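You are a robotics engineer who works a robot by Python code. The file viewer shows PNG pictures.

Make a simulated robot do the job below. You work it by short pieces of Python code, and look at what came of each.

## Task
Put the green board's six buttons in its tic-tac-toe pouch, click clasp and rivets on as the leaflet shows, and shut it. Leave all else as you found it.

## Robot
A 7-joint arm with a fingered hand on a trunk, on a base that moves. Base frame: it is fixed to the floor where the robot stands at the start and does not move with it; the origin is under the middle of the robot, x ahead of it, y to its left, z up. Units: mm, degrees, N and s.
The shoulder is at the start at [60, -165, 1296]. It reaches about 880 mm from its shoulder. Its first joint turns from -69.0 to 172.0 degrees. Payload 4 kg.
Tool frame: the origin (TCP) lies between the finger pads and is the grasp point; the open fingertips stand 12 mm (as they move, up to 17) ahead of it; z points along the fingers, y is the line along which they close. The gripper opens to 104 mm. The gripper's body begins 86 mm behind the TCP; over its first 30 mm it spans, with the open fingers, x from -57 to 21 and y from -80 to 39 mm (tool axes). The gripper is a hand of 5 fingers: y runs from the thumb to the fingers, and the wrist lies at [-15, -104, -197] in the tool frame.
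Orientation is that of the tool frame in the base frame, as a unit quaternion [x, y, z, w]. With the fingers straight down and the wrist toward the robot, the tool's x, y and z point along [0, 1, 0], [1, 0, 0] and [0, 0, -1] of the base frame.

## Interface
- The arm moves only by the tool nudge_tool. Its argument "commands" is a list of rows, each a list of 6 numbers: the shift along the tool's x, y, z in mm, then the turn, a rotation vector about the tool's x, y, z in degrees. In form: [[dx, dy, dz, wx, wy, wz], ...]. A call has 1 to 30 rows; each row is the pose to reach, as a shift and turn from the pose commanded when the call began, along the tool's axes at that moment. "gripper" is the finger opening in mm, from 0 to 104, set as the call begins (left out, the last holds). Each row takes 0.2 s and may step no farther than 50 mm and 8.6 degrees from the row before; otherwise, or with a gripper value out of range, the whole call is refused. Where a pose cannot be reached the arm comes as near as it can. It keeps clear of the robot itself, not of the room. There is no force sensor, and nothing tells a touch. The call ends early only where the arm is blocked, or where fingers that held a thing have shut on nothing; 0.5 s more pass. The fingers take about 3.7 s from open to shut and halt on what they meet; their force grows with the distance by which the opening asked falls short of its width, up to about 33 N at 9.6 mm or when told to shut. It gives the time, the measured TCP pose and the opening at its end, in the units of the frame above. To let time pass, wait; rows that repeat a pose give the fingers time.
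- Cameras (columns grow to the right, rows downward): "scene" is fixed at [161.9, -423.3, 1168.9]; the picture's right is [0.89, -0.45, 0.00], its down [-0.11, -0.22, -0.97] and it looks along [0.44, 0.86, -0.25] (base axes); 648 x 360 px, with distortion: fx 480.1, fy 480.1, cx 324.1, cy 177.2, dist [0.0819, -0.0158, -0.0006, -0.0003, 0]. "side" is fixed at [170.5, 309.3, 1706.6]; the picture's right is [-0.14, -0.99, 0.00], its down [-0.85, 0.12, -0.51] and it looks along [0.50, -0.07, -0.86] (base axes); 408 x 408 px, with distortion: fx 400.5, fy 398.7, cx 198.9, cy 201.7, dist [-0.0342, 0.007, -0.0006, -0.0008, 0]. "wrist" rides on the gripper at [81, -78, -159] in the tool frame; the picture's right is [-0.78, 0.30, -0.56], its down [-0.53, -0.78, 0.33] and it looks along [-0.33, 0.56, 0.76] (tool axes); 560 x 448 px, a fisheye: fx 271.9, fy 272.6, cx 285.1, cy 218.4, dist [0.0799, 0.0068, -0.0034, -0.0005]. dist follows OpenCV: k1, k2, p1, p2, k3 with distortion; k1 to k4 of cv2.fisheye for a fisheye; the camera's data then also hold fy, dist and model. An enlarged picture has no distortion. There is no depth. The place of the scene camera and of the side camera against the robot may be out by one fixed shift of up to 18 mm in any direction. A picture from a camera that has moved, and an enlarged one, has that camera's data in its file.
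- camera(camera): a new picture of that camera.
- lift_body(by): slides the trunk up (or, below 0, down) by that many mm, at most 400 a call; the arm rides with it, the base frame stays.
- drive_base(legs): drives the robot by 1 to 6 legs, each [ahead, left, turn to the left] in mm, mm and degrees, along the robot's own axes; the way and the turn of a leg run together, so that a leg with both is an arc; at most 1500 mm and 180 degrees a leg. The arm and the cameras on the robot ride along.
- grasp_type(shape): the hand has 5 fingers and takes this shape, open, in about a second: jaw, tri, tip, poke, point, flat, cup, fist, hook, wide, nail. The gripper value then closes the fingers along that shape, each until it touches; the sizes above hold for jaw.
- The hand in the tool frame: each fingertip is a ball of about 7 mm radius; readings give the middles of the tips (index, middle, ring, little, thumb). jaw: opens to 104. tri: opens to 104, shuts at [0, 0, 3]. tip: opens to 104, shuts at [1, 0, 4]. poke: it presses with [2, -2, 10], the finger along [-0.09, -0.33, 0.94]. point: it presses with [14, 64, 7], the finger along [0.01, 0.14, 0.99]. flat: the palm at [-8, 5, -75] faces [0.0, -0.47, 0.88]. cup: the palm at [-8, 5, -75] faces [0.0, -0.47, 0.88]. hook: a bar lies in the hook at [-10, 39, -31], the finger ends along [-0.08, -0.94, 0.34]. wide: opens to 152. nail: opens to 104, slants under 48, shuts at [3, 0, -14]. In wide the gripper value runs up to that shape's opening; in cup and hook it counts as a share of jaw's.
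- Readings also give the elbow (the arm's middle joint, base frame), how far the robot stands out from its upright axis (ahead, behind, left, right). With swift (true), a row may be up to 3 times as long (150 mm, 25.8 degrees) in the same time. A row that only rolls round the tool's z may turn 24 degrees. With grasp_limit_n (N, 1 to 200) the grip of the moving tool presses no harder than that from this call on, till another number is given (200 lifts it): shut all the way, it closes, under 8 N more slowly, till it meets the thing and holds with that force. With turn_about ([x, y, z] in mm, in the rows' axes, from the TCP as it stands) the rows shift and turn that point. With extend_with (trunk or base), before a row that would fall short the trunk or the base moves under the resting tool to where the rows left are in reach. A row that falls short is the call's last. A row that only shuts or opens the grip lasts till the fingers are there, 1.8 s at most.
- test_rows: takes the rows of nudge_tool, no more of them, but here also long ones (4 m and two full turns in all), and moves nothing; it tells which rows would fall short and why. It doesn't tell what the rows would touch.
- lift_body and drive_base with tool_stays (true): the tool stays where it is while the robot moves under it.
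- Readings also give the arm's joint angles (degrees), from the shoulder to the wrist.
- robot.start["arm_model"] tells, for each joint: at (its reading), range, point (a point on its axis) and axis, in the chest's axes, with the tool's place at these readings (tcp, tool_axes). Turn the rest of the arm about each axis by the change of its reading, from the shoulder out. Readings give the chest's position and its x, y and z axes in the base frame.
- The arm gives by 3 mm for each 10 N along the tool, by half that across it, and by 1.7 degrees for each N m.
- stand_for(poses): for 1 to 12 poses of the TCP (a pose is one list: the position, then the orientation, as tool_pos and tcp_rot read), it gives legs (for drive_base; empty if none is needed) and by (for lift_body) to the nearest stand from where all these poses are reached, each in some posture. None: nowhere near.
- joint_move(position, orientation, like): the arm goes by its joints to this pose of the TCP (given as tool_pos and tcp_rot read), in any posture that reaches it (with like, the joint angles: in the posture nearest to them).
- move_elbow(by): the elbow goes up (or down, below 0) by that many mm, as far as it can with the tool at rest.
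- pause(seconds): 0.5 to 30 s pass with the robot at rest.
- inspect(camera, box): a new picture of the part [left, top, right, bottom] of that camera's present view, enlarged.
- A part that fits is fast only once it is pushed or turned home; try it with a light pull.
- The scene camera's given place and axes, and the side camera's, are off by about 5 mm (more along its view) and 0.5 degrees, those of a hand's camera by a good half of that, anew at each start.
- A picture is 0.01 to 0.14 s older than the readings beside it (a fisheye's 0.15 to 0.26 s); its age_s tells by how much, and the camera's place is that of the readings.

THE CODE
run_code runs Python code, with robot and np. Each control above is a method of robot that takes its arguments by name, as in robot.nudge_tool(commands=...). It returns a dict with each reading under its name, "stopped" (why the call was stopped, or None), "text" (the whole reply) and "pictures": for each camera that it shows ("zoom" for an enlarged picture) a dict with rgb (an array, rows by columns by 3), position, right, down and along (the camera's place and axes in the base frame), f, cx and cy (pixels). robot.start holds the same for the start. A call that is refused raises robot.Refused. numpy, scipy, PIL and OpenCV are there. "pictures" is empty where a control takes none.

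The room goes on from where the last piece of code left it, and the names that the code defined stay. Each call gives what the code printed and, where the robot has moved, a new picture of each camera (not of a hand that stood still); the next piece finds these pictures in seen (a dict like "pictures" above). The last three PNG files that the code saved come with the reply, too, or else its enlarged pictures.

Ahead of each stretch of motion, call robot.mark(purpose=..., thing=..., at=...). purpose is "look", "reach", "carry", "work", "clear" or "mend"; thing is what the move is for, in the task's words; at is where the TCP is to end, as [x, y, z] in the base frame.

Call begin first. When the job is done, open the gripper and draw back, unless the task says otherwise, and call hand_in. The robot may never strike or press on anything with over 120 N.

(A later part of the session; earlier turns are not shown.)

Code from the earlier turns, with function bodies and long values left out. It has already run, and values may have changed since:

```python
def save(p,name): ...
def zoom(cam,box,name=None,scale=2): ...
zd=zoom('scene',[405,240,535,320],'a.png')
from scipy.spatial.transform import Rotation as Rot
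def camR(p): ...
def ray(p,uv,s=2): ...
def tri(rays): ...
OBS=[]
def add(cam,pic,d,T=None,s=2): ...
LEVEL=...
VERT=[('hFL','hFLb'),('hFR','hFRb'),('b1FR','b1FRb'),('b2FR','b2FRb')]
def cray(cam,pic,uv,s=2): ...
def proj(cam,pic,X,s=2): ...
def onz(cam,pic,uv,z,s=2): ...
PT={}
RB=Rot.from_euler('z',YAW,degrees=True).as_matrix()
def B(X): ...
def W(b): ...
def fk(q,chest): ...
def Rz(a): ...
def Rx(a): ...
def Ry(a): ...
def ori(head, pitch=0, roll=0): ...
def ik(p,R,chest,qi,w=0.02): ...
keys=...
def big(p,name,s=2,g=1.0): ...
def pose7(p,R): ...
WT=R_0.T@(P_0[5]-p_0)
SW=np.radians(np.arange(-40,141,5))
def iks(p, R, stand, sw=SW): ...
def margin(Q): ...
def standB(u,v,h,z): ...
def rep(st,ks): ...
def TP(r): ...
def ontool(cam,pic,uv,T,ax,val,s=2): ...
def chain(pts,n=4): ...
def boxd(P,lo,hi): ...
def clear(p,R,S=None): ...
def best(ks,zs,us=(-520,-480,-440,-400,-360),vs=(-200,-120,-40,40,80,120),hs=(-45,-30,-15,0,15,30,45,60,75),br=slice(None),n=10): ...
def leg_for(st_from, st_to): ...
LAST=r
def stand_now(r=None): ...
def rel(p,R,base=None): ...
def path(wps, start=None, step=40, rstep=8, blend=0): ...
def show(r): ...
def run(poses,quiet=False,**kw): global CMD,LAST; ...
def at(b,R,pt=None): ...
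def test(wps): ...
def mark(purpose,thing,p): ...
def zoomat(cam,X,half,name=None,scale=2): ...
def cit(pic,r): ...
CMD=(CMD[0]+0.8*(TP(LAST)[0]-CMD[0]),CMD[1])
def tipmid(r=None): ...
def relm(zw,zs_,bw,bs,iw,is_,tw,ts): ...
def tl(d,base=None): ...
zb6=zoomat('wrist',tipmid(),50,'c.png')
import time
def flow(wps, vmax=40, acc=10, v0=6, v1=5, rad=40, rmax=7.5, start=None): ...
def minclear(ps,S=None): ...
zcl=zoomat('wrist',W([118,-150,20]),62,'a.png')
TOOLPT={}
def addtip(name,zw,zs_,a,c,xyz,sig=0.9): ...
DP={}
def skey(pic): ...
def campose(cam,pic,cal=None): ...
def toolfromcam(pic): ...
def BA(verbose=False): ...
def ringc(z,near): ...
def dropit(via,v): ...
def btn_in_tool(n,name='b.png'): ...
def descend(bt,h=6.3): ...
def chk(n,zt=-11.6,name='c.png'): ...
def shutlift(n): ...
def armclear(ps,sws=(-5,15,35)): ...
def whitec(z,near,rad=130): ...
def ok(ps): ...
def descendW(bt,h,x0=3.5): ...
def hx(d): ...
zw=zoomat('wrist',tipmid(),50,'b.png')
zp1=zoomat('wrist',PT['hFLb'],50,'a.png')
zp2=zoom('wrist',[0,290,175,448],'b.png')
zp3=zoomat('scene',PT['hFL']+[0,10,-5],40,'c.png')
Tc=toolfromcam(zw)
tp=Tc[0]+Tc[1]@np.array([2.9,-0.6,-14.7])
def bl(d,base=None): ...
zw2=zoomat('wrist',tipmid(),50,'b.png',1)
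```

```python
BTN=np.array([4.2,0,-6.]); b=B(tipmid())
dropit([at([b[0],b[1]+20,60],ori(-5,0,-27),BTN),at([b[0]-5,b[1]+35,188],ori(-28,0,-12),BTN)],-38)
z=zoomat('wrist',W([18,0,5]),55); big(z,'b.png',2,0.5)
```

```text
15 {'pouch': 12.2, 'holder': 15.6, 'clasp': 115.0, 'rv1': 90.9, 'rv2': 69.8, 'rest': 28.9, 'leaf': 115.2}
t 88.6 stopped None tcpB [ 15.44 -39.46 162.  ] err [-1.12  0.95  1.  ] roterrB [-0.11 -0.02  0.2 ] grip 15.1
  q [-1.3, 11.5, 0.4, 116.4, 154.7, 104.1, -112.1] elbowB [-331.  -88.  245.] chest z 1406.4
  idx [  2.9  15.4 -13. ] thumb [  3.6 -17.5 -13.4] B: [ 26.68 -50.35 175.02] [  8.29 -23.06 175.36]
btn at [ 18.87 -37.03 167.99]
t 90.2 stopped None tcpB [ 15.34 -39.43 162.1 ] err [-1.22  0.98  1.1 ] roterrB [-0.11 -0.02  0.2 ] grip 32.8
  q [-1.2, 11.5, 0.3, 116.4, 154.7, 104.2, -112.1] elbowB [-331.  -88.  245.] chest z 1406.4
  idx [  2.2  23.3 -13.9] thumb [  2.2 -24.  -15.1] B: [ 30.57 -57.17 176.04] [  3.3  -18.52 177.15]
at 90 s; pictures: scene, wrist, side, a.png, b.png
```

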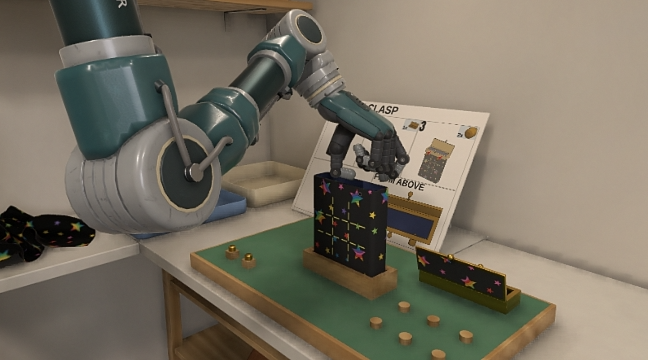

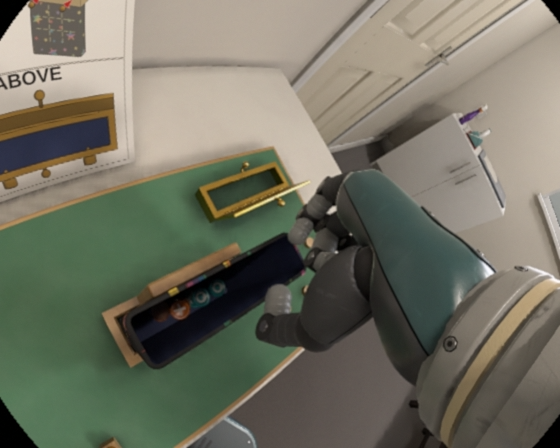

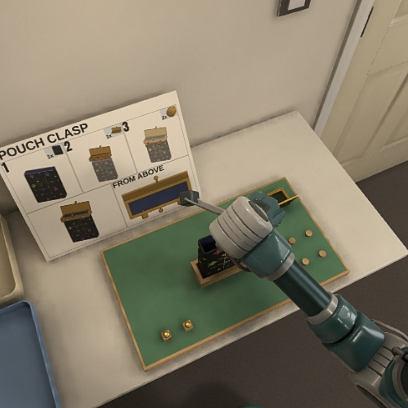

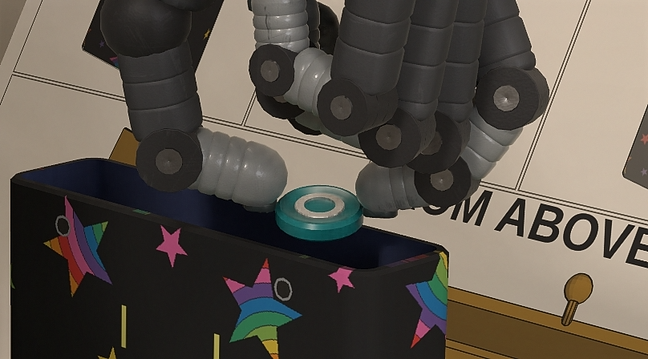

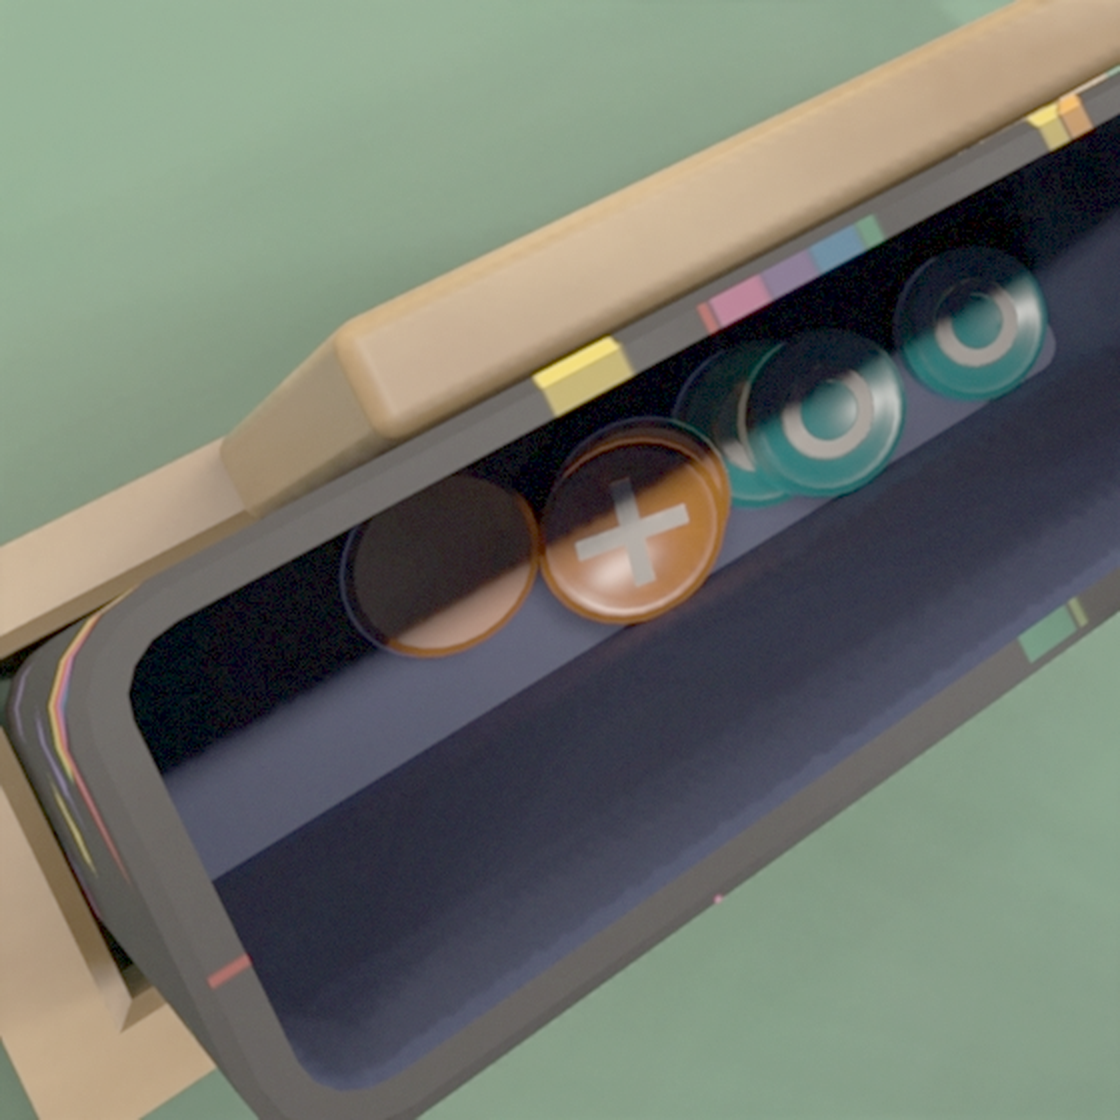

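```python
zcl2=zoomat('wrist',W([118,-150,20]),62,'a.png')
st=stand_now()
def fkW(q,st):
    p,R,P,_=fk(q,[0,0,0]); Rc=Rz(st[2]); c=np.array([st[0],st[1],st[3]]); return Rc@p+c,Rc@R,P@Rc.T+c
print(B(fkW(LAST['joint angles'],st)[0]))
for ro in (0,8,15):
    keys.update({'pre':([118,-154,170],ori(92.4,0,ro)),'clpick':([118,-154,0],ori(92.4,0,ro)),'clplace':([18,0,168],ori(-90,0,ro)),'clhome':([18,0,140],ori(-90,0,ro)),'clmid':([90,-90,190],ori(0,0,ro))})
    print(ro); rep(st,['pre','clmid','clplace','clhome'])
    for dz in (-100,-140): rep((*st[:3],st[3]+dz),['clpick'])
Q,E=iks(W([118,-154,170]),ori(92.4,0,8),st); print(np.c_[np.degrees(SW),Q[1]][4:20:2])
Q2,E=iks(W([18,0,168]),ori(-90,0,8),st); print(np.c_[np.degrees(SW),Q2[1]][2:14])
```

```text
[ 14.69 -39.91 164.35]
0
pre       ........0001122334455667788999996431.|........000112233445566778887654320.. [ 62.  71. -91.  61. -43.  64.  77.]
clmid     .............0001112222233333222.....|11123344566666666666666666666662..... [  3.  12.  27. 111.  11. -82.  -2.]
clplace   ..0010...................01123443200.|..0010...................0100........ [  87.   44. -125.  102. -105.   91.   -5.]
clhome    ..00110.................011223443210.|..00110.................011000....... [  83.   42. -124.   99. -107.   89.   -5.]
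clpick    .....01222233344455666778889999997643|11111112222333444556667788887654310.. [ 39.  60. -58.  48. -57.  68.  74.]
clpick    .....00011112233445566677889999986421|00000000111122334455666778887654320.. [ 56.  68. -86.  56. -43.  63.  74.]
8
pre       .........0001112233344556667778875421|.........000111223334455666776543210. [  69.   65. -101.   50.  -37.   72.   78.]
clmid     .............0112333444444443332.....|11223345566666666666666666666663..... [  1.  16.  28. 110.  22. -80.   2.]
clplace   ...01100................00112344210..|...01100................00........... [  87.   44. -127.  107. -112.   91.    4.]
clhome    ..00121100.............0011233443100.|..00121100.............000........00. [  78.   45. -120.  103. -117.   93.    2.]
clpick    ......0122223333444555566666666666654|111111222222333344455556666666543210. [ 41.  52. -46.  34. -72.  82.  77.]
clpick    .....00001111222333445556677778886532|000000000111122233344555667776543210. [ 63.  61. -97.  45. -37.  72.  75.]
15
pre       .........0000111222233444455566666532|.........000011122223344445556543210. [  70.   58. -108.   38.  -32.   81.   78.]
clmid     ......000....0012234555555555443.....|22233445566777777777777777777774..... [ -1.  19.  29. 107.  32. -77.   5.]
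clplace   ...0121100..............00112333210..|...0121100....................00110.. [  86.   44. -128.  110. -118.   92.   12.]
clhome    ...012221000...........001122343210..|...012221000...........0......00110.. [  77.   45. -121.  106. -124.   94.   10.]
clpick far
clpick    ......0011111122223334444555555555543|000000001111112222333444455555543210. [ 56.  53. -77.  30. -52.  86.  79.]
[[ -20.     41.99   23.23   49.67   50.35   11.15 -118.84 -112.47]
 [ -10.     38.74   26.11   41.92   50.35   22.39 -117.58 -107.72]
 [   0.     35.86   29.37   34.15   50.35   33.32 -115.54 -103.4 ]
 [  10.     33.43   32.93   26.3    50.35   43.85 -112.81  -99.66]
 [  20.     31.53   36.76   18.28   50.35   53.96 -109.52  -96.58]
 [  30.     30.23   40.76    9.98   50.35   63.68 -105.78  -94.2 ]
 [  40.     29.68   44.87    1.25   50.35   73.07 -101.72  -92.55]
 [  50.     30.05   48.99   -8.13   50.35   82.22  -97.45  -91.6 ]]
[[ -30.     11.91  -23.12   18.9   106.57  -63.64  -96.47   80.36]
 [ -25.     10.69  -19.4    15.32  106.57  -60.52 -100.1    82.31]
 [ -20.      9.73  -15.61   11.89  106.57  -57.23 -103.63   84.48]
 [ -15.      9.01  -11.78    8.58  106.57  -53.75 -107.02   86.9 ]
 [ -10.      8.53   -7.92    5.37  106.57  -50.06 -110.26   89.58]
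 [  -5.      8.28   -4.03    2.2   106.57  -46.12 -113.32   92.54]
 [   0.      8.23   -0.14   -0.94  106.57  -41.91 -116.18   95.79]
 [   5.      8.4     3.76   -4.08  106.57  -37.42 -118.81   99.37]
 [  10.      8.79    7.63   -7.25  106.57  -32.64 -121.17  103.26]
 [  15.      9.4    11.48  -10.49  106.57  -27.55 -123.24  107.47]
 [  20.     10.24   15.29  -13.82  106.57  -22.18 -124.97  111.97]
 [  25.     11.33   19.04  -17.28  106.57  -16.56 -126.34  116.75]]
at 90 s; pictures: a.png
```

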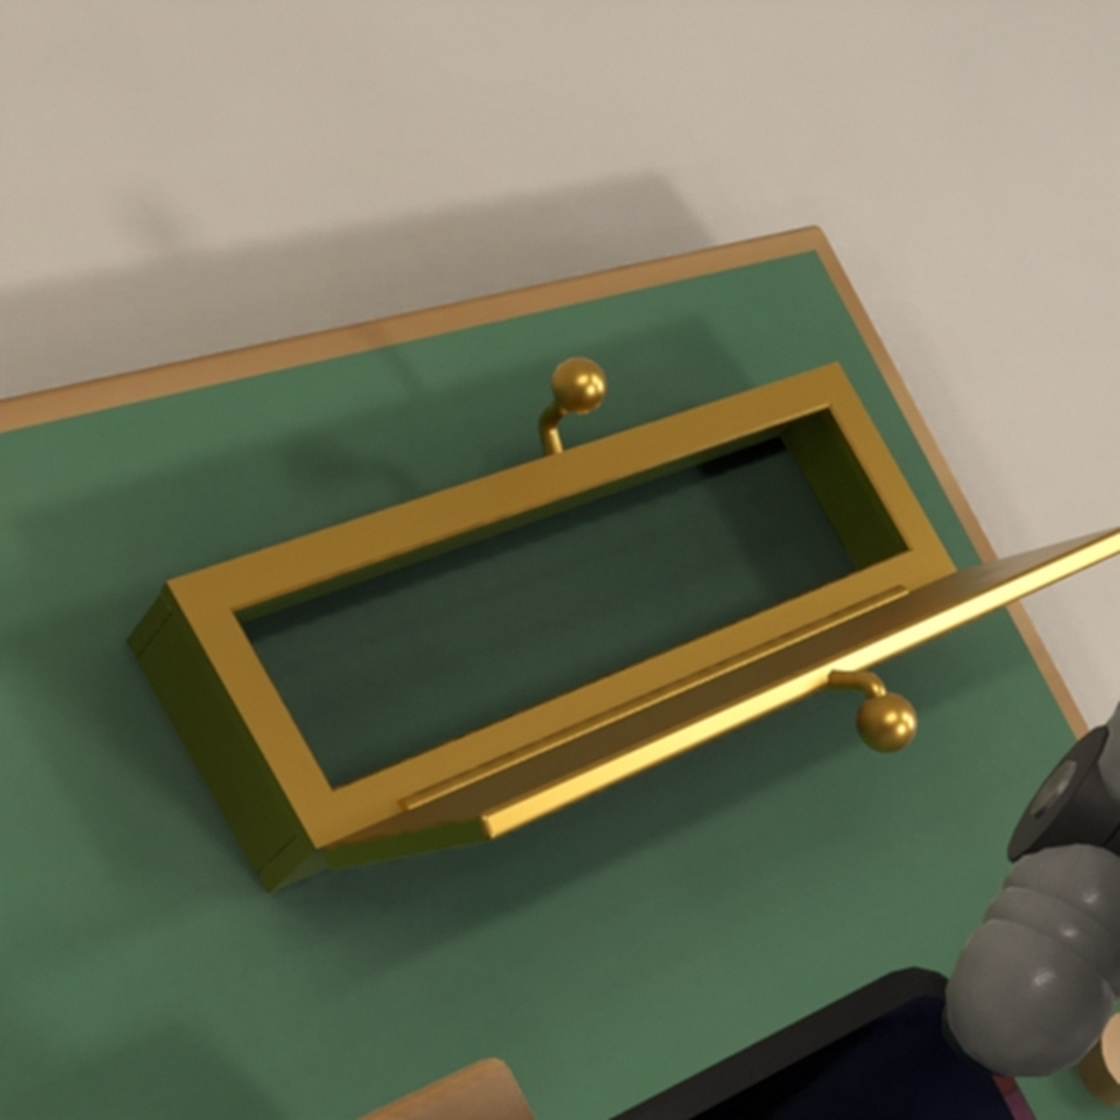

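```python
add('wrist',zcl2,dict(frball=(579,385),lidball=(886,722),cFR=(837,362),gBR=(817,251),cFL=(167,581),cIR=(830,407),cIL=(232,611),cBLb=(271,893),cFLb=(127,641),cIBR=(911,548),cIBL=(331,790)))
add('wrist',zcl,dict(cBLb=(297,853),cFLb=(164,622),cIBR=(851,547),cIBL=(362,754)));add('scene',zd,dict(cBLb=(198,367),cBRb=(962,660)));LEVEL[2]+=['cBLb','cFLb','cBRb'];LEVEL[-1]+=['cIBR','cIBL'];VERT.append(('cFL','cFLb'))
BA(); 
for k in ['cFR','cFL','cIR','cIL','cIBR','cIBL','cBLb','cBRb','cFLb','frball','lidball']: print(k,B(PT[k]))
CC=np.mean([B(PT[k]) for k in ['cIR','cIL','cIBR','cIBL']],0); print(CC)
for ro in (0,8):
    print(ro,ok([(W([18,0,190]),ori(-90,0,ro)),(W([18,0,135]),ori(-90,0,ro))]))
qa=np.array(LAST['joint angles']); pre=(W([118,-154,170]),ori(92.4,0,6)); Q,E=iks(*pre,st); qb=Q[1][17]; print(qb,B(E[17]))
for f in np.linspace(0,1,11):
    p,R,P=fkW(qa+(qb-qa)*f,st); print(B(p).round(0),B(P[3]).round(0),B(P[5]).round(0),round(min(clear(p,R).values())))
```

```text
{'scene': array([-3.28, -9.22,  1.78, -0.01, -0.36, -0.33]), 'side': array([-5.65, -0.08, -8.74,  0.37, -0.04, -0.01]), 'wrist': array([ 1.58, -0.27, -0.48,  0.15,  0.11,  0.15])} cost 70.08199355134414 origin [494.9  197.5  827.86] yaw 16.697992111404208 bad []
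cFR [ 142.26 -223.99   20.53]
cFL [136.22 -83.94  20.51]
cIR [ 134.48 -217.02   20.34]
cIL [129.41 -91.24  20.45]
cIBR [ 104.82 -218.32   20.45]
cIBL [ 99.35 -92.02  20.46]
cBLb [ 92.02 -85.98   0.03]
cBRb [  97.96 -225.69   -0.03]
cFLb [136.01 -83.97  -0.05]
frball [ 145.66 -158.67   32.23]
lidball [  70.58 -151.64   68.19]
[ 117.01 -154.65   20.43]
0 True
8 True
[ 27.38  47.08  -1.48  53.18  77.88 -98.42 -92.01] [-160.24 -220.17  381.87]
[ 15. -40. 164.] [-329.  -91.  245.] [-59.  37. 361.] 11
[109. -62. 197.] [-306. -104.  251.] [-30.  26. 348.] 45
[187. -68. 243.] [-284. -117.  259.] [ -1.  10. 337.] 120
[243. -54. 288.] [-263. -131.  269.] [ 28. -10. 329.] 115
[278. -26. 316.] [-243. -144.  281.] [ 55. -34. 325.] 111
[294.   4. 318.] [-225. -157.  294.] [ 80. -63. 323.] 104
[291.  22. 293.] [-208. -169.  309.] [103. -95. 325.] 92
[272.  15. 250.] [-193. -182.  326.] [ 123. -132.  330.] 88
[236. -20. 205.] [-180. -195.  344.] [ 140. -171.  339.] 99
[183. -80. 173.] [-169. -208.  362.] [ 151. -213.  350.] 102
[ 118. -154.  170.] [-160. -220.  382.] [ 158. -257.  365.] 87
at 90 s; pictures: scene, wrist, side
```

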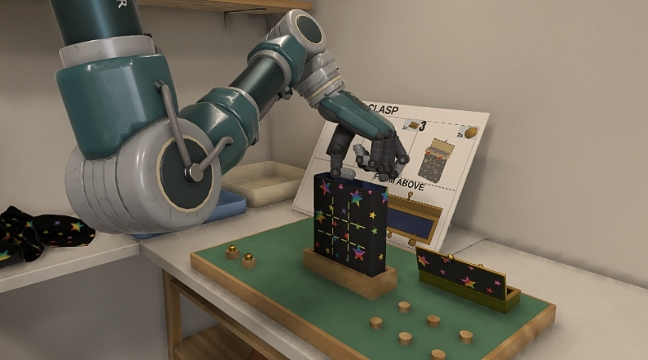

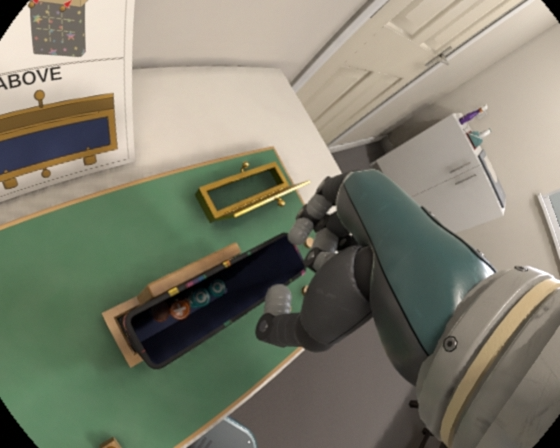

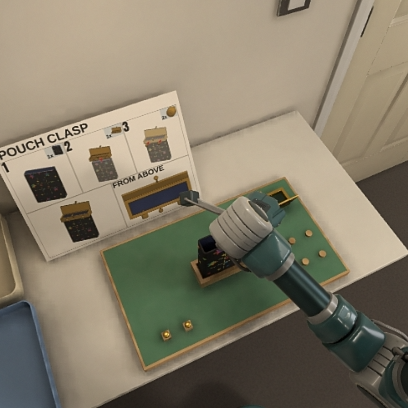

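```python
def q_for_wrist(wB,sw,q567,st):
    R=ori(0); Q,E=iks(W(wB)-R@WT,R,st,np.radians(np.array([sw],float))); return np.r_[Q[0][0][:4],q567]
def swivel_now():
    sws=np.arange(-40,140,1.); Q,E=iks(*TP(LAST),stand_now(),np.radians(sws)); return sws[np.argmin(np.linalg.norm(Q[0][:,:3]-np.array(LAST['joint angles'][:3]),axis=1))]
print(swivel_now())
wa=B(CMD[0]+CMD[1]@WT); wb=B(pre[0]+pre[1]@WT); wm=np.array([-130,-150,270.])
JP=[]
for f in np.linspace(0,1,13):
    w=(1-f)**2*wa+2*f*(1-f)*wm+f*f*wb; sw=swivel_now()+(45-swivel_now())*f
    q=q_for_wrist(w,sw,qa[4:]+(qb[4:]-qa[4:])*f,st); p,R,P=fkW(q,st); JP.append((p,R)); print(q.round(0),B(p).round(0),(RB.T@R[:,2]).round(2),round(min(clear(p,R).values())))
JP[-1]=pre
carry=[(W([118,-154,110]),pre[1]),(W([118,-154,190]),pre[1]),(W([90,-110,200]),ori(0,0,6)),(W([18,0,200]),ori(-90,0,6)),(W([18,0,135]),ori(-90,0,6))]
print(robot.test_rows(commands=[rel(*w) for w in JP[1:]+carry])['text'])
```

```text
14.0
[  -1.   11.    0.  116.  155.  104. -112.] [ 15. -41. 161.] [-0.01 -0.   -1.  ] 8
[  -5.   13.    4.  116.  148.   87. -110.] [ 56. -85. 180.] [ 0.25 -0.1  -0.96] 16
[  -9.   14.    9.  116.  142.   70. -109.] [  92. -119.  213.] [ 0.47 -0.17 -0.87] 45
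[ -11.   15.   13.  115.  135.   54. -107.] [ 123. -138.  252.] [ 0.65 -0.22 -0.73] 90
[ -12.   16.   16.  113.  129.   37. -105.] [ 148. -141.  289.] [ 0.78 -0.2  -0.59] 118
[ -11.   18.   19.  110.  123.   20. -104.] [ 168. -127.  316.] [ 0.87 -0.13 -0.47] 115
[ -10.   21.   21.  106.  116.    3. -102.] [ 182. -102.  326.] [ 0.91 -0.02 -0.41] 118
[  -8.   24.   22.  101.  110.  -14. -100.] [190. -75. 316.] [ 0.9   0.12 -0.43] 106
[ -5.  29.  21.  95. 103. -31. -99.] [190. -54. 287.] [ 0.82  0.23 -0.52] 94
[ -1.  33.  20.  88.  97. -48. -97.] [182. -51. 245.] [ 0.68  0.28 -0.67] 100
[  5.  38.  16.  80.  91. -65. -95.] [166. -68. 203.] [ 0.48  0.25 -0.84] 117
[ 14.  43.   9.  68.  84. -82. -94.] [ 144. -106.  173.] [ 0.22  0.15 -0.96] 98
[ 27.  47.  -1.  53.  78. -98. -92.] [ 118. -154.  170.] [-0.1  -0.01 -0.99] 87
every row is in reach
fingertips at the last pose, as now bent (base frame): [[518.0, 181.0, 977.0], [497.0, 202.0, 1010.0], [479.0, 201.0, 1016.0], [468.0, 199.0, 1021.0], [504.0, 226.0, 978.0]]
at 90 s; pictures: scene, wrist, side
```

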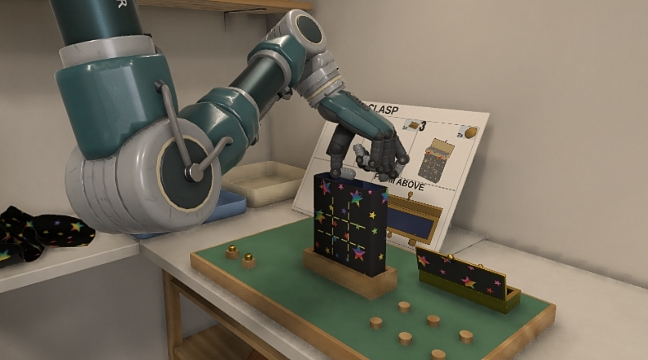

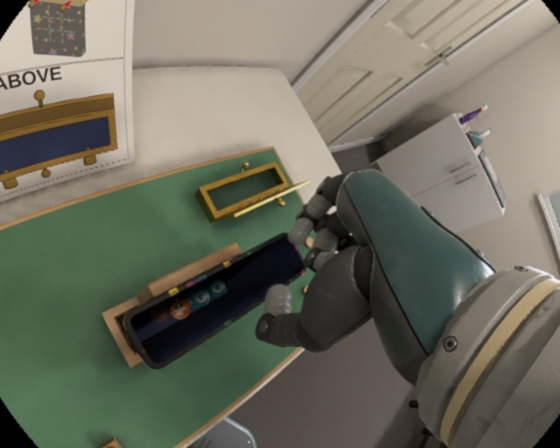

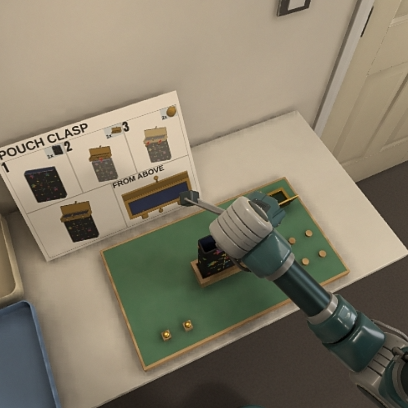

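```python
wp=[(p+[0,0,14*(i==0)+6*(i==1)],R) for i,(p,R) in enumerate(JP[1:])]
ps=flow(wp,vmax=45,acc=15,v0=15,v1=12,rad=10,rmax=8.3); print(len(ps),minclear(ps),armclear(ps,(10,45)))
assert ok(ps[:30])
mark('reach','clasp',W([118,-154,0])); run(ps,gripper=104,grasp_limit_n=200)
r=robot.grasp_type(shape='wide'); LAST=r; print(r['text'])
zw=zoom('wrist',[170,110,470,410],'b.png'); cit(zw,LAST); zs_=zoomat('scene',CMD[0]+[0,0,50],130,'a.png'); zd_=zoomat('side',CMD[0]+[0,0,50],60,'c.png')
```

```text
28 {'pouch': 11.2, 'holder': 140.6, 'clasp': 99.8, 'rv1': 244.9, 'rv2': 210.1, 'rest': 51.6, 'leaf': 159.2} {'pouch': 118, 'holder': 237, 'clasp': 204, 'rv1': 304, 'rv2': 282, 'rest': 168, 'leaf': 277, 'table': 173}
t 96.4 stopped None tcpB [ 116.18 -153.17  169.94] err [-1.82  0.83 -0.06] roterrB [ 0.1   0.26 -0.21] grip 93.3
  q [61.7, 67.4, -88.6, 55.4, -44.6, 70.8, 81.2] elbowB [-135. -267.  508.] chest z 1404.9
  idx [ 1.  57.8  1.8] thumb [  0.2 -58.9   1.3] B: [112.79 -95.46 168.36] [ 118.09 -212.04  168.56]
clock: 97.7
tool_pos: [650.4, 84.0, 997.8]
tcp_rot: [-0.163, 0.985, -0.009, -0.053]
grip_width: 151.1
shape: wide
fingertips: [[6.8, 82.4, -14.8], [-11.1, 81.9, -13.3], [-27.7, 77.5, -14.2], [-47.2, 68.6, -28.1], [-1.0, -83.4, -13.9]]
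joint angles: [61.7, 67.4, -88.6, 55.4, -44.6, 70.7, 81.2]
elbow: [442.3, -97.0, 1336.1]
trunk travel left (down, up): [-901.0, 9.0]
robot x, y, heading: [1.3, 160.1, 37.3]
stands out: [547.0, 240.0, 240.0, 626.0]
chest position: [10.7, 156.5, 1404.9]
chest axes: [[0.7933, 0.6088, -0.0021], [-0.6088, 0.7933, 0.0042], [0.0042, -0.0021, 1.0]]
at 98 s; pictures: scene, wrist, side, b.png, a.png, c.png
```

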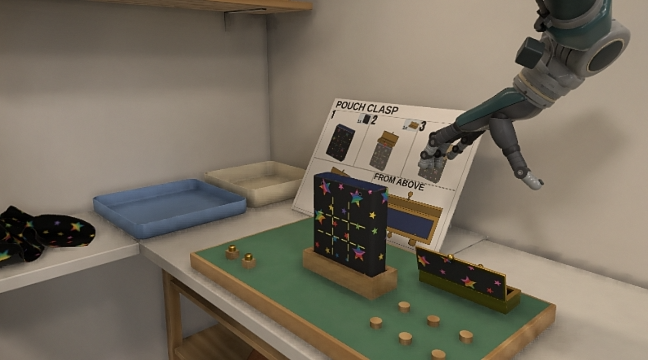

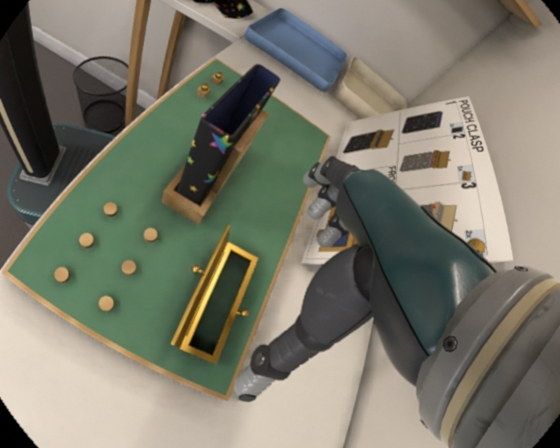

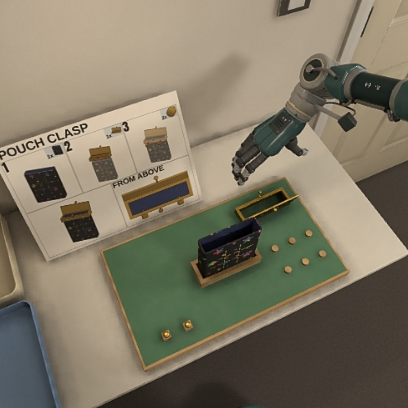

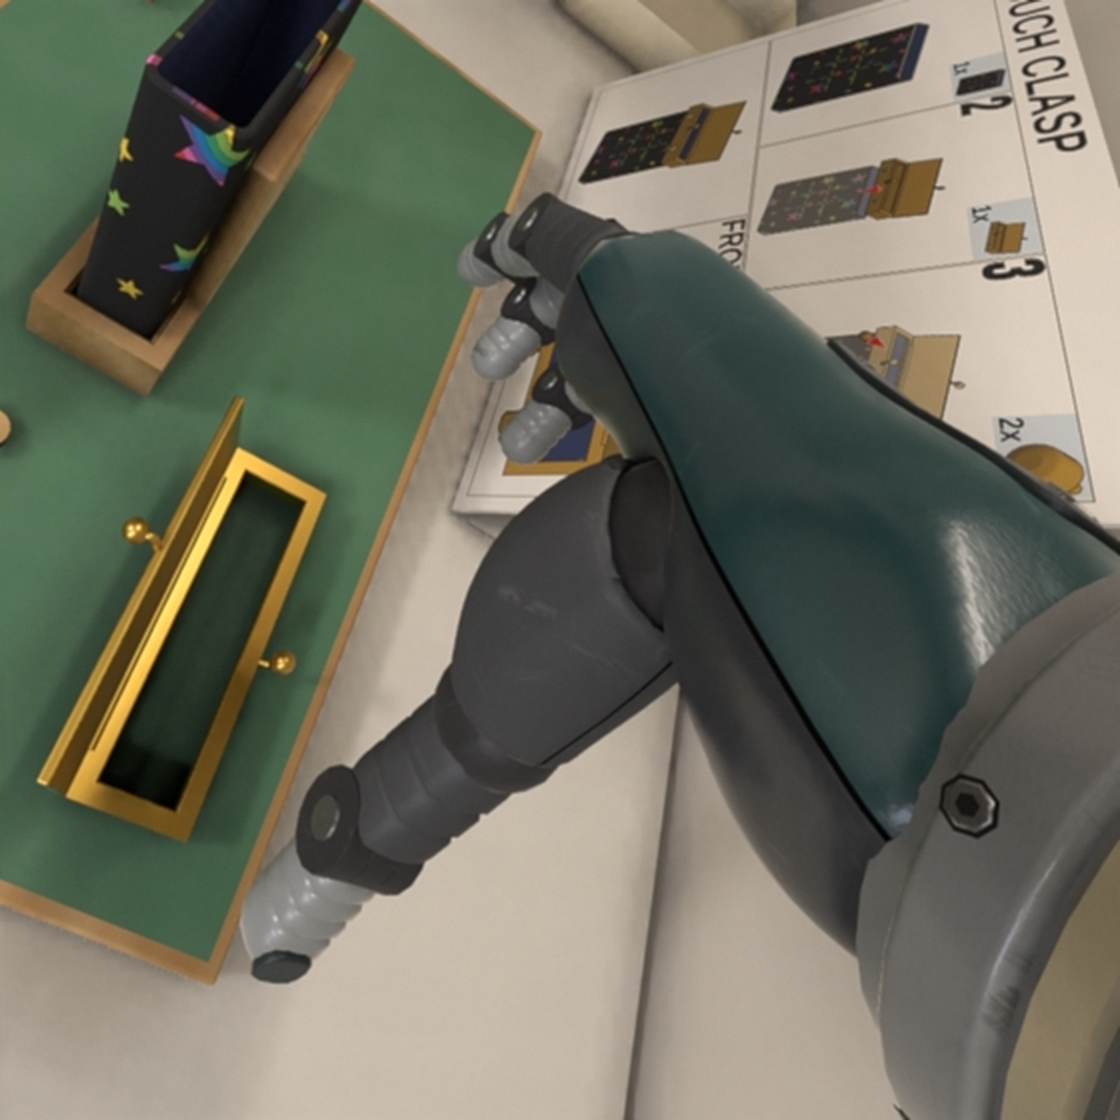

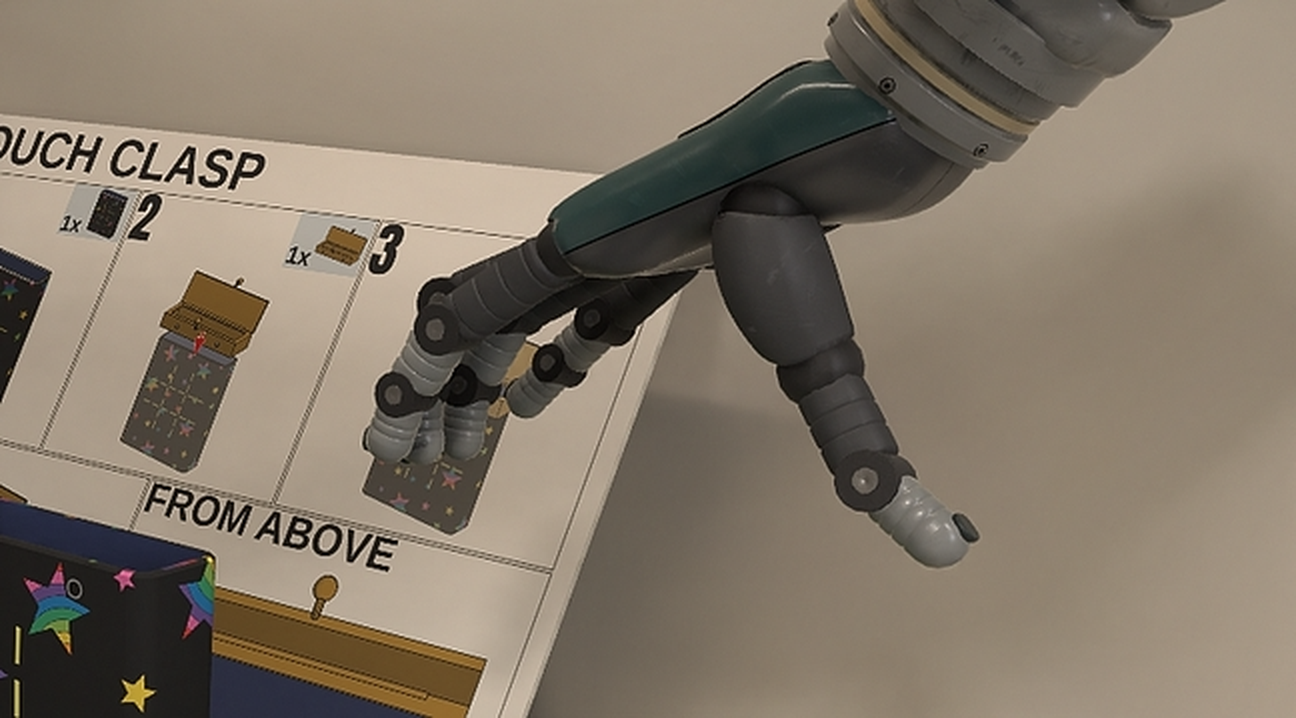

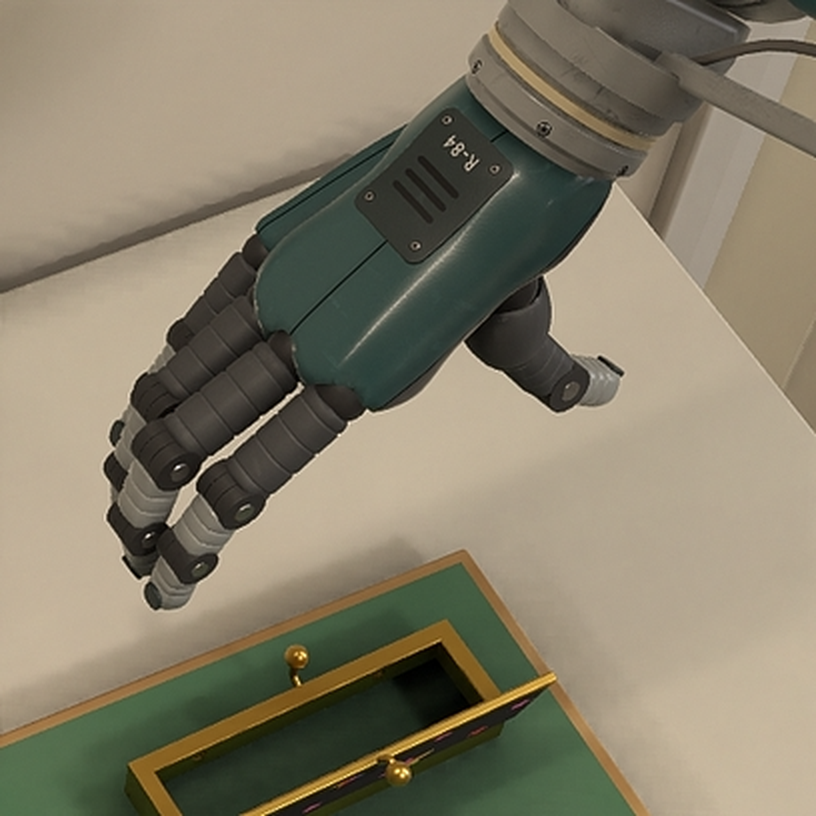

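```python
zW,zWs,zWd=zw,zs_,zd_
add('wrist',zW,dict(frball=(282,662),lidball=(134,530),cFR=(187,841),gBR=(207,961),cFL=(327,495),cIR=(176,811),cIL=(305,501),cIBR=(99,783),cIBL=(245,471),gBL=(533,133)))
addtip('thW',zW,zWs,(281,934),(937,537),[-1,-83.4,-13.9]); add('side',zWd,dict(thW=(600,383)))
for nm,a,b_,c in [('thIP',(323,817),(866,480),(569,391)),('iDIP',(491,234),(393,394),(200,567)),('iPIP',(532,220),(434,328),(243,511))]:
    addtip(nm,zW,zWs,a,b_,None); add('side',zWd,{nm:c})
addtip('iW',zW,zWs,(481,263),(391,437),[6.8,82.4,-14.8]); add('side',zWd,dict(iW=(168,591)))
BA()
TW=toolfromcam(zW)
for k in ['thW','thIP','iW','iDIP','iPIP']: print(k,TW[1].T@(PT[k]-TW[0]))
print('true-cmd',(TW[0]-CMD[0])@RB,np.degrees(Rot.from_matrix(TW[1]@CMD[1].T).as_rotvec())@RB)
print('mDIP',ontool('side',zWd,(147,538),TW,0,-3.5),'mPIP',ontool('side',zWd,(178,468),TW,0,0))
st=stand_now()
keys.update({'p180':([118,-154,10],ori(182.4,8)),'p180b':([138,-154,20],ori(182.4,0)),'pl0':([18,0,180],ori(0,8)),'pl0b':([0,0,190],ori(0,0))})
print((RB.T@ori(0,8)[:,2]))
for dz in (-100,-160,-220): rep((*st[:3],st[3]+dz),['p180','p180b'])
rep(st,['pl0','pl0b'])
```

```text
{'scene': array([-2.58, -9.91,  2.71, -0.06, -0.41, -0.26]), 'side': array([-5.58, -1.57, -8.61,  0.28, -0.06,  0.  ]), 'wrist': array([ 1.87, -1.02, -1.34,  0.03,  0.06,  0.12])} cost 138.65662529245697 origin [495.12 197.72 828.07] yaw 16.681008358226887 bad [('lidball', 'wrist', np.float64(1.2)), ('cFL', 'wrist', np.float64(1.2)), ('iDIP', 'scene', np.float64(1.1)), ('iW', 'wrist', np.float64(1.1)), ('iW', 'side', np.float64(1.2))]
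thW [ -0.28 -83.04 -12.37]
thIP [  5.77 -64.73 -24.39]
iW [  5.17  82.56 -11.34]
iDIP [ 13.02  77.09 -26.32]
iPIP [ 15.27  64.64 -48.17]
true-cmd [-1.79  1.44  1.87] [-0.02  0.14 -0.35]
mDIP [ -3.5   86.29 -28.58] mPIP [  0.    78.66 -60.31]
[-0.14  0.   -0.99]
p180      0000...........0000111222334455565431|0000................000000000000000.. [  72.   50. -112.   47.  -67.   84.   11.]
p180b far
p180      .....................0011223344554210|.....................0011111111111000 [  83.   55. -119.   57.  -65.   87.   15.]
p180b     .......................00011112223331|..................................... [  80.   42. -126.   33.  -54.   99.    3.]
p180      .......................001122334421..|.......................001122222111.. [  91.   59. -119.   64.  -67.   92.   18.]
p180b     ..........................00011122210|..........................0000000.... [  91.   46. -133.   43.  -52.  100.    6.]
pl0       ................00111222233333320....|..0012334444444444444444444444420.... [ -3.  17.   7. 122.   8. -92.  21.]
pl0b      .......................0000000000....|...001222222222222222222222222220.... [ -6.  -6.  19. 129.  -4. -84.  -1.]
at 98 s; pictures: none, as the robot has not moved
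```

```python
OBS[:]=[o for o in OBS if o[3] not in ('iW','iDIP','iPIP','thIP')]; TOOLPT.pop('iW')
zWc=zoomat('wrist',W([110,-154,25]),75,'b.png')
OBS[:]=[o for o in OBS if not (o[1] is zW and o[3] not in ('thW','gBL'))]
Rp=ori(92.4); Rq=ori(-90)
pk=W([114.2,-88.6,20])
for mid in ([(W([110,-95,225]),ori(45)),(W([90,-90,225]),ori(0)),(W([50,-80,215]),ori(-45))],[(W([150,-120,150]),ori(45)),(W([140,-110,215]),ori(0)),(W([70,-90,215]),ori(-45))]):
    print(ok([(pk+[0,0,60],Rp),(pk,Rp),(pk+[0,0,100],Rp)]+mid+[(W([18,-66,210]),Rq),(W([18,-66,155]),Rq)]))
r=robot.grasp_type(shape='tri'); LAST=r; print(r['fingertips'])
```

```text
would fall short: row 5, 6, 7 (row 5: joint 5, 7 at its end (1 is at the shoulder); short by 3.0 mm and 5.0 degrees; another posture of the arm reaches the last pose; with extend_with the robot looks for a place from which the rows are in reach)
fingertips at the last pose, as now bent (base frame): [[559.0, 63.0, 997.0], [542.0, 58.0, 996.0], [525.0, 57.0, 997.0], [504.0, 60.0, 1011.0], [505.0, 219.0, 997.0]]
False
would fall short: row 5, 6, 7 (row 5: joint 5, 7 at its end (1 is at the shoulder); short by 5.0 mm and 4.0 degrees; another posture of the arm reaches the last pose; with extend_with the robot looks for a place from which the rows are in reach)
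fingertips at the last pose, as now bent (base frame): [[559.0, 63.0, 997.0], [542.0, 58.0, 996.0], [525.0, 57.0, 997.0], [504.0, 60.0, 1011.0], [505.0, 219.0, 997.0]]
False
[[8.4, 59.2, 3.2], [-8.5, 60.1, 4.3], [-24.8, -7.0, -51.1], [-37.3, -7.2, -57.7], [1.6, -60.5, 1.0]]
at 99 s; pictures: scene, wrist, side, b.png
```

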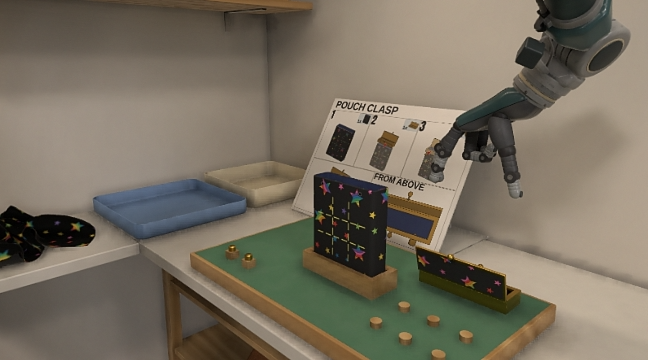

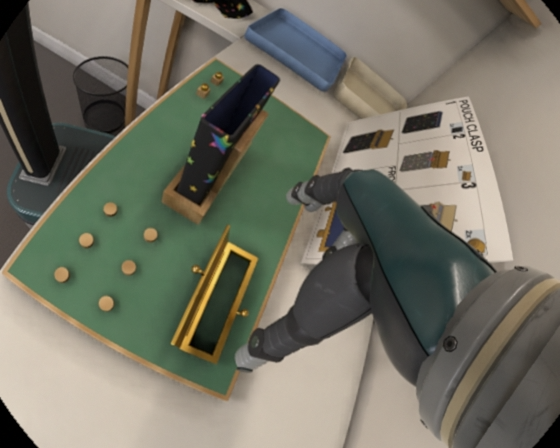

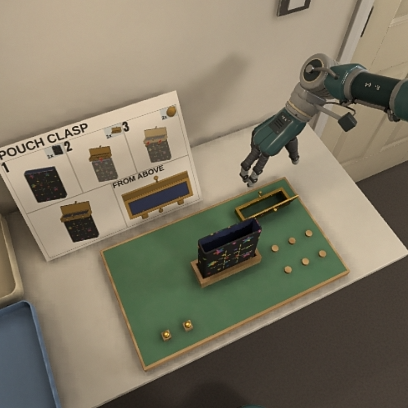

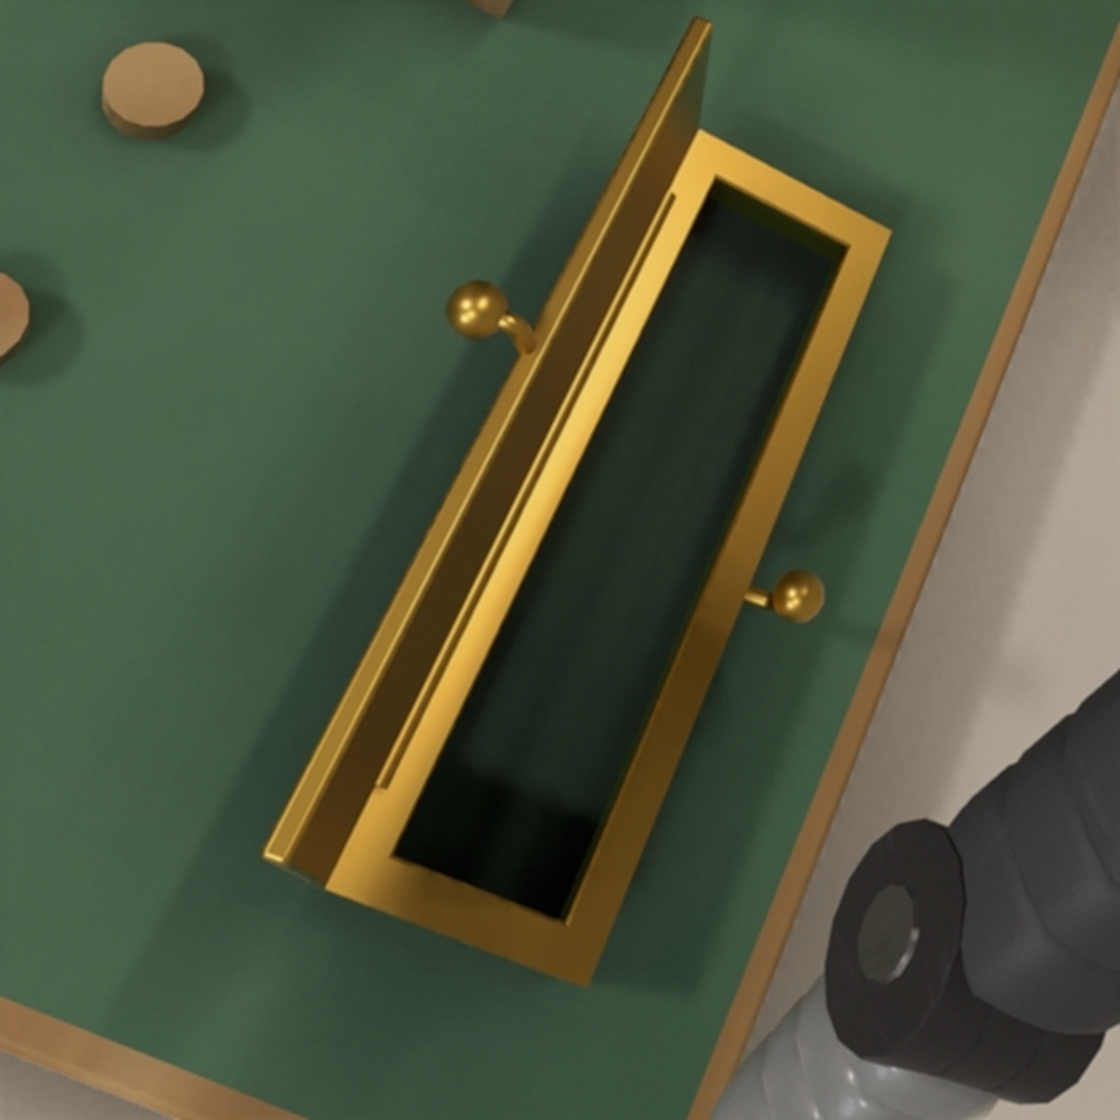

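```python
add('wrist',zWc,dict(frball=(799,596),lidball=(476,309),cFR=(588,988),cFL=(892,232),cIR=(566,926),cIL=(851,245),cIBR=(390,856),cIBL=(717,176),p1=(155,84)))
BA()
def okq(ps):
    t=robot.test_rows(commands=[rel(*w) for w in ps])['text']; return 'OK' if t.startswith('every') else t.split(';')[0][17:75]
def carrypath(mid,pit,ro,hm):
    out=[]
    for h in (70,45,20,0,-20,-45,-70):
        f=(92-h)/182; w=np.exp(-((h-hm)/50)**2)*min(1,(92-h)/35,(h+90)/35)
        b=(1-f)**2*np.array([118,-92,200])+2*f*(1-f)*np.array(mid)+f*f*np.array([18,-66,210]); out.append((W(b),ori(h,pit*w,ro*w)))
    return out
t0=time.time()
for mid in ([110,-90,260],[200,-60,250]):
  for pit,ro in [(0,0),(0,12),(0,25),(0,-20),(-15,0),(-30,0),(-30,12),(-45,0),(15,0),(15,15),(25,0)]:
    for hm in (20,-10):
      print(mid,pit,ro,hm,okq([(pk+[0,0,60],Rp),(pk,Rp),(pk+[0,0,150],Rp)]+carrypath(mid,pit,ro,hm)+[(W([18,-66,210]),Rq),(W([18,-66,155]),Rq)]))
print(time.time()-t0)
for h in (92,70,45,20,0,-20,-45,-70,-90):
    f=(92-h)/182; keys['x']=(np.array([118,-92,200])*(1-f)+f*np.array([18,-66,200]),ori(h)); print(h,end=' '); rep(st,['x'])
```

```text
{'scene': array([-3.34, -8.96,  1.37, -0.  , -0.36, -0.37]), 'side': array([-5.04,  1.3 , -8.67,  0.44, -0.07, -0.03]), 'wrist': array([ 1.71,  0.06, -0.37,  0.2 ,  0.09,  0.16])} cost 85.96364294169287 origin [494.73 197.35 827.8 ] yaw 16.735902242866057 bad []
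[110, -90, 260] 0 0 20  row 7, 8, 9, 10, 11 (row 7: joint 5, 7 at its end (1 is a
[110, -90, 260] 0 0 -10  row 7, 8, 9, 10, 11 (row 7: joint 5, 7 at its end (1 is a
[110, -90, 260] 0 12 20  row 8, 9, 10, 11 (row 8: joint 5, 7 at its end (1 is at t
[110, -90, 260] 0 12 -10  row 8, 9, 10, 11 (row 8: joint 5, 7 at its end (1 is at t
[110, -90, 260] 0 25 20  row 8, 9, 10, 11 (row 8: joint 5, 7 at its end (1 is at t
[110, -90, 260] 0 25 -10  row 8, 9, 10, 11 (row 8: joint 5, 7 at its end (1 is at t
[110, -90, 260] 0 -20 20  row 7, 8, 9, 10, 11 (row 7: joint 5, 7 at its end (1 is a
[110, -90, 260] 0 -20 -10  row 7, 8, 9, 10, 11 (row 7: joint 5, 7 at its end (1 is a
[110, -90, 260] -15 0 20  row 7, 8, 9, 10, 11 (row 7: joint 5, 7 at its end (1 is a
[110, -90, 260] -15 0 -10  row 7, 8, 9, 10, 11 (row 7: joint 5, 7 at its end (1 is a
[110, -90, 260] -30 0 20  row 11, 12 (row 11: joint 7 at its end (1 is at the shoul
[110, -90, 260] -30 0 -10  row 8, 9, 10, 11 (row 8: the arm would meet the robot's b
[110, -90, 260] -30 12 20  row 11, 12 (row 11: joint 7 at its end (1 is at the shoul
[110, -90, 260] -30 12 -10  row 8, 9, 11, 12 (row 8: joint 1, 7 at its end (1 is at t
[110, -90, 260] -45 0 20  row 11, 12 (row 11: joint 7 at its end (1 is at the shoul
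[110, -90, 260] -45 0 -10  row 11, 12 (row 11: joint 7 at its end (1 is at the shoul
[110, -90, 260] 15 0 20  row 7, 8, 9, 10, 11 (row 7: joint 5, 7 at its end (1 is a
[110, -90, 260] 15 0 -10  row 7, 8, 9, 10, 11 (row 7: joint 5, 7 at its end (1 is a
[110, -90, 260] 15 15 20  row 8, 9, 10, 11 (row 8: joint 5, 7 at its end (1 is at t
[110, -90, 260] 15 15 -10  row 8, 9, 10, 11 (row 8: joint 5, 7 at its end (1 is at t
[110, -90, 260] 25 0 20  row 7, 8, 9, 10, 11 (row 7: joint 5, 7 at its end (1 is a
[110, -90, 260] 25 0 -10  row 7, 8, 9, 10, 11 (row 7: joint 5, 7 at its end (1 is a
[200, -60, 250] 0 0 20  row 7, 8, 9, 10, 11 (row 7: joint 5, 7 at its end (1 is a
[200, -60, 250] 0 0 -10  row 7, 8, 9, 10, 11 (row 7: joint 5, 7 at its end (1 is a
[200, -60, 250] 0 12 20  row 8, 9, 10, 11 (row 8: joint 5, 7 at its end (1 is at t
[200, -60, 250] 0 12 -10  row 8, 9, 10, 11 (row 8: joint 5, 7 at its end (1 is at t
[200, -60, 250] 0 25 20  row 8, 9, 10, 11 (row 8: joint 5, 7 at its end (1 is at t
[200, -60, 250] 0 25 -10  row 8, 9, 10, 11 (row 8: joint 5, 7 at its end (1 is at t
[200, -60, 250] 0 -20 20  row 7, 8, 9, 10, 11 (row 7: joint 5, 7 at its end (1 is a
[200, -60, 250] 0 -20 -10  row 7, 8, 9, 10, 11 (row 7: joint 5, 7 at its end (1 is a
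[200, -60, 250] -15 0 20  row 7, 8, 9, 10, 11 (row 7: joint 5, 7 at its end (1 is a
[200, -60, 250] -15 0 -10  row 7, 8, 9, 10, 11 (row 7: joint 5, 7 at its end (1 is a
[200, -60, 250] -30 0 20  row 11, 12 (row 11: joint 7 at its end (1 is at the shoul
[200, -60, 250] -30 0 -10  row 8, 9, 10, 11 (row 8: joint 5 at its end (1 is at the 
[200, -60, 250] -30 12 20  row 11, 12 (row 11: joint 7 at its end (1 is at the shoul
[200, -60, 250] -30 12 -10  row 11, 12 (row 11: joint 7 at its end (1 is at the shoul
[200, -60, 250] -45 0 20  row 11, 12 (row 11: joint 7 at its end (1 is at the shoul
[200, -60, 250] -45 0 -10  row 11, 12 (row 11: joint 7 at its end (1 is at the shoul
[200, -60, 250] 15 0 20  row 7, 8, 9, 10, 11 (row 7: joint 5, 7 at its end (1 is a
[200, -60, 250] 15 0 -10  row 7, 8, 9, 10, 11 (row 7: joint 5, 7 at its end (1 is a
[200, -60, 250] 15 15 20  row 8, 9, 10, 11 (row 8: joint 5, 7 at its end (1 is at t
[200, -60, 250] 15 15 -10  row 8, 9, 10, 11 (row 8: joint 5, 7 at its end (1 is at t
[200, -60, 250] 25 0 20  row 7, 8, 9, 10, 11 (row 7: joint 5, 7 at its end (1 is a
[200, -60, 250] 25 0 -10  row 7, 8, 9, 10, 11 (row 7: joint 5, 7 at its end (1 is a
68.66390061378479
92 x         .........00011233445667789999986420..|.........00011233445667789987654320.. [ 67.  72. -91.  73. -49.  59.  91.]
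70 x         .....0001122334556778999999999842....|.....0001122334556778999999998742.... [ 11.  68. -19.  87.  98. -58. -56.]
45 x         ....0112334455554433322211110000.....|11111222334455677888888888888882..... [ -4.  45.  13. 101.  62. -70. -27.]
20 x         .......0011210.....0112344555540.....|11223344455566666666666666666660..... [ -2.  23.  24. 112.  32. -81. -11.]
0 x         .............0001111222222222221.....|00112334555555555555555555555551..... [  2.   6.  29. 118.   8. -86.  -4.]
-20 x         .000.................00011122222.....|.0011234444444444444444444444442..... [  3.   1.  25. 120. -10. -87.  14.]
-45 x         ..0012322110..........01122334421....|..0012343332222111222223334444421.... [ 64.  71. -95. 119.  35. -89. 125.]
-70 x         ..011221100............00112334310...|..011221100............00112333310... [  88.   62. -122.  115. -125.   93.  -27.]
-90 x         ..01100..................001223321...|..01100..................001110000... [  88.   58. -120.  110. -111.   96.  -12.]
at 99 s; pictures: scene, wrist, side
```

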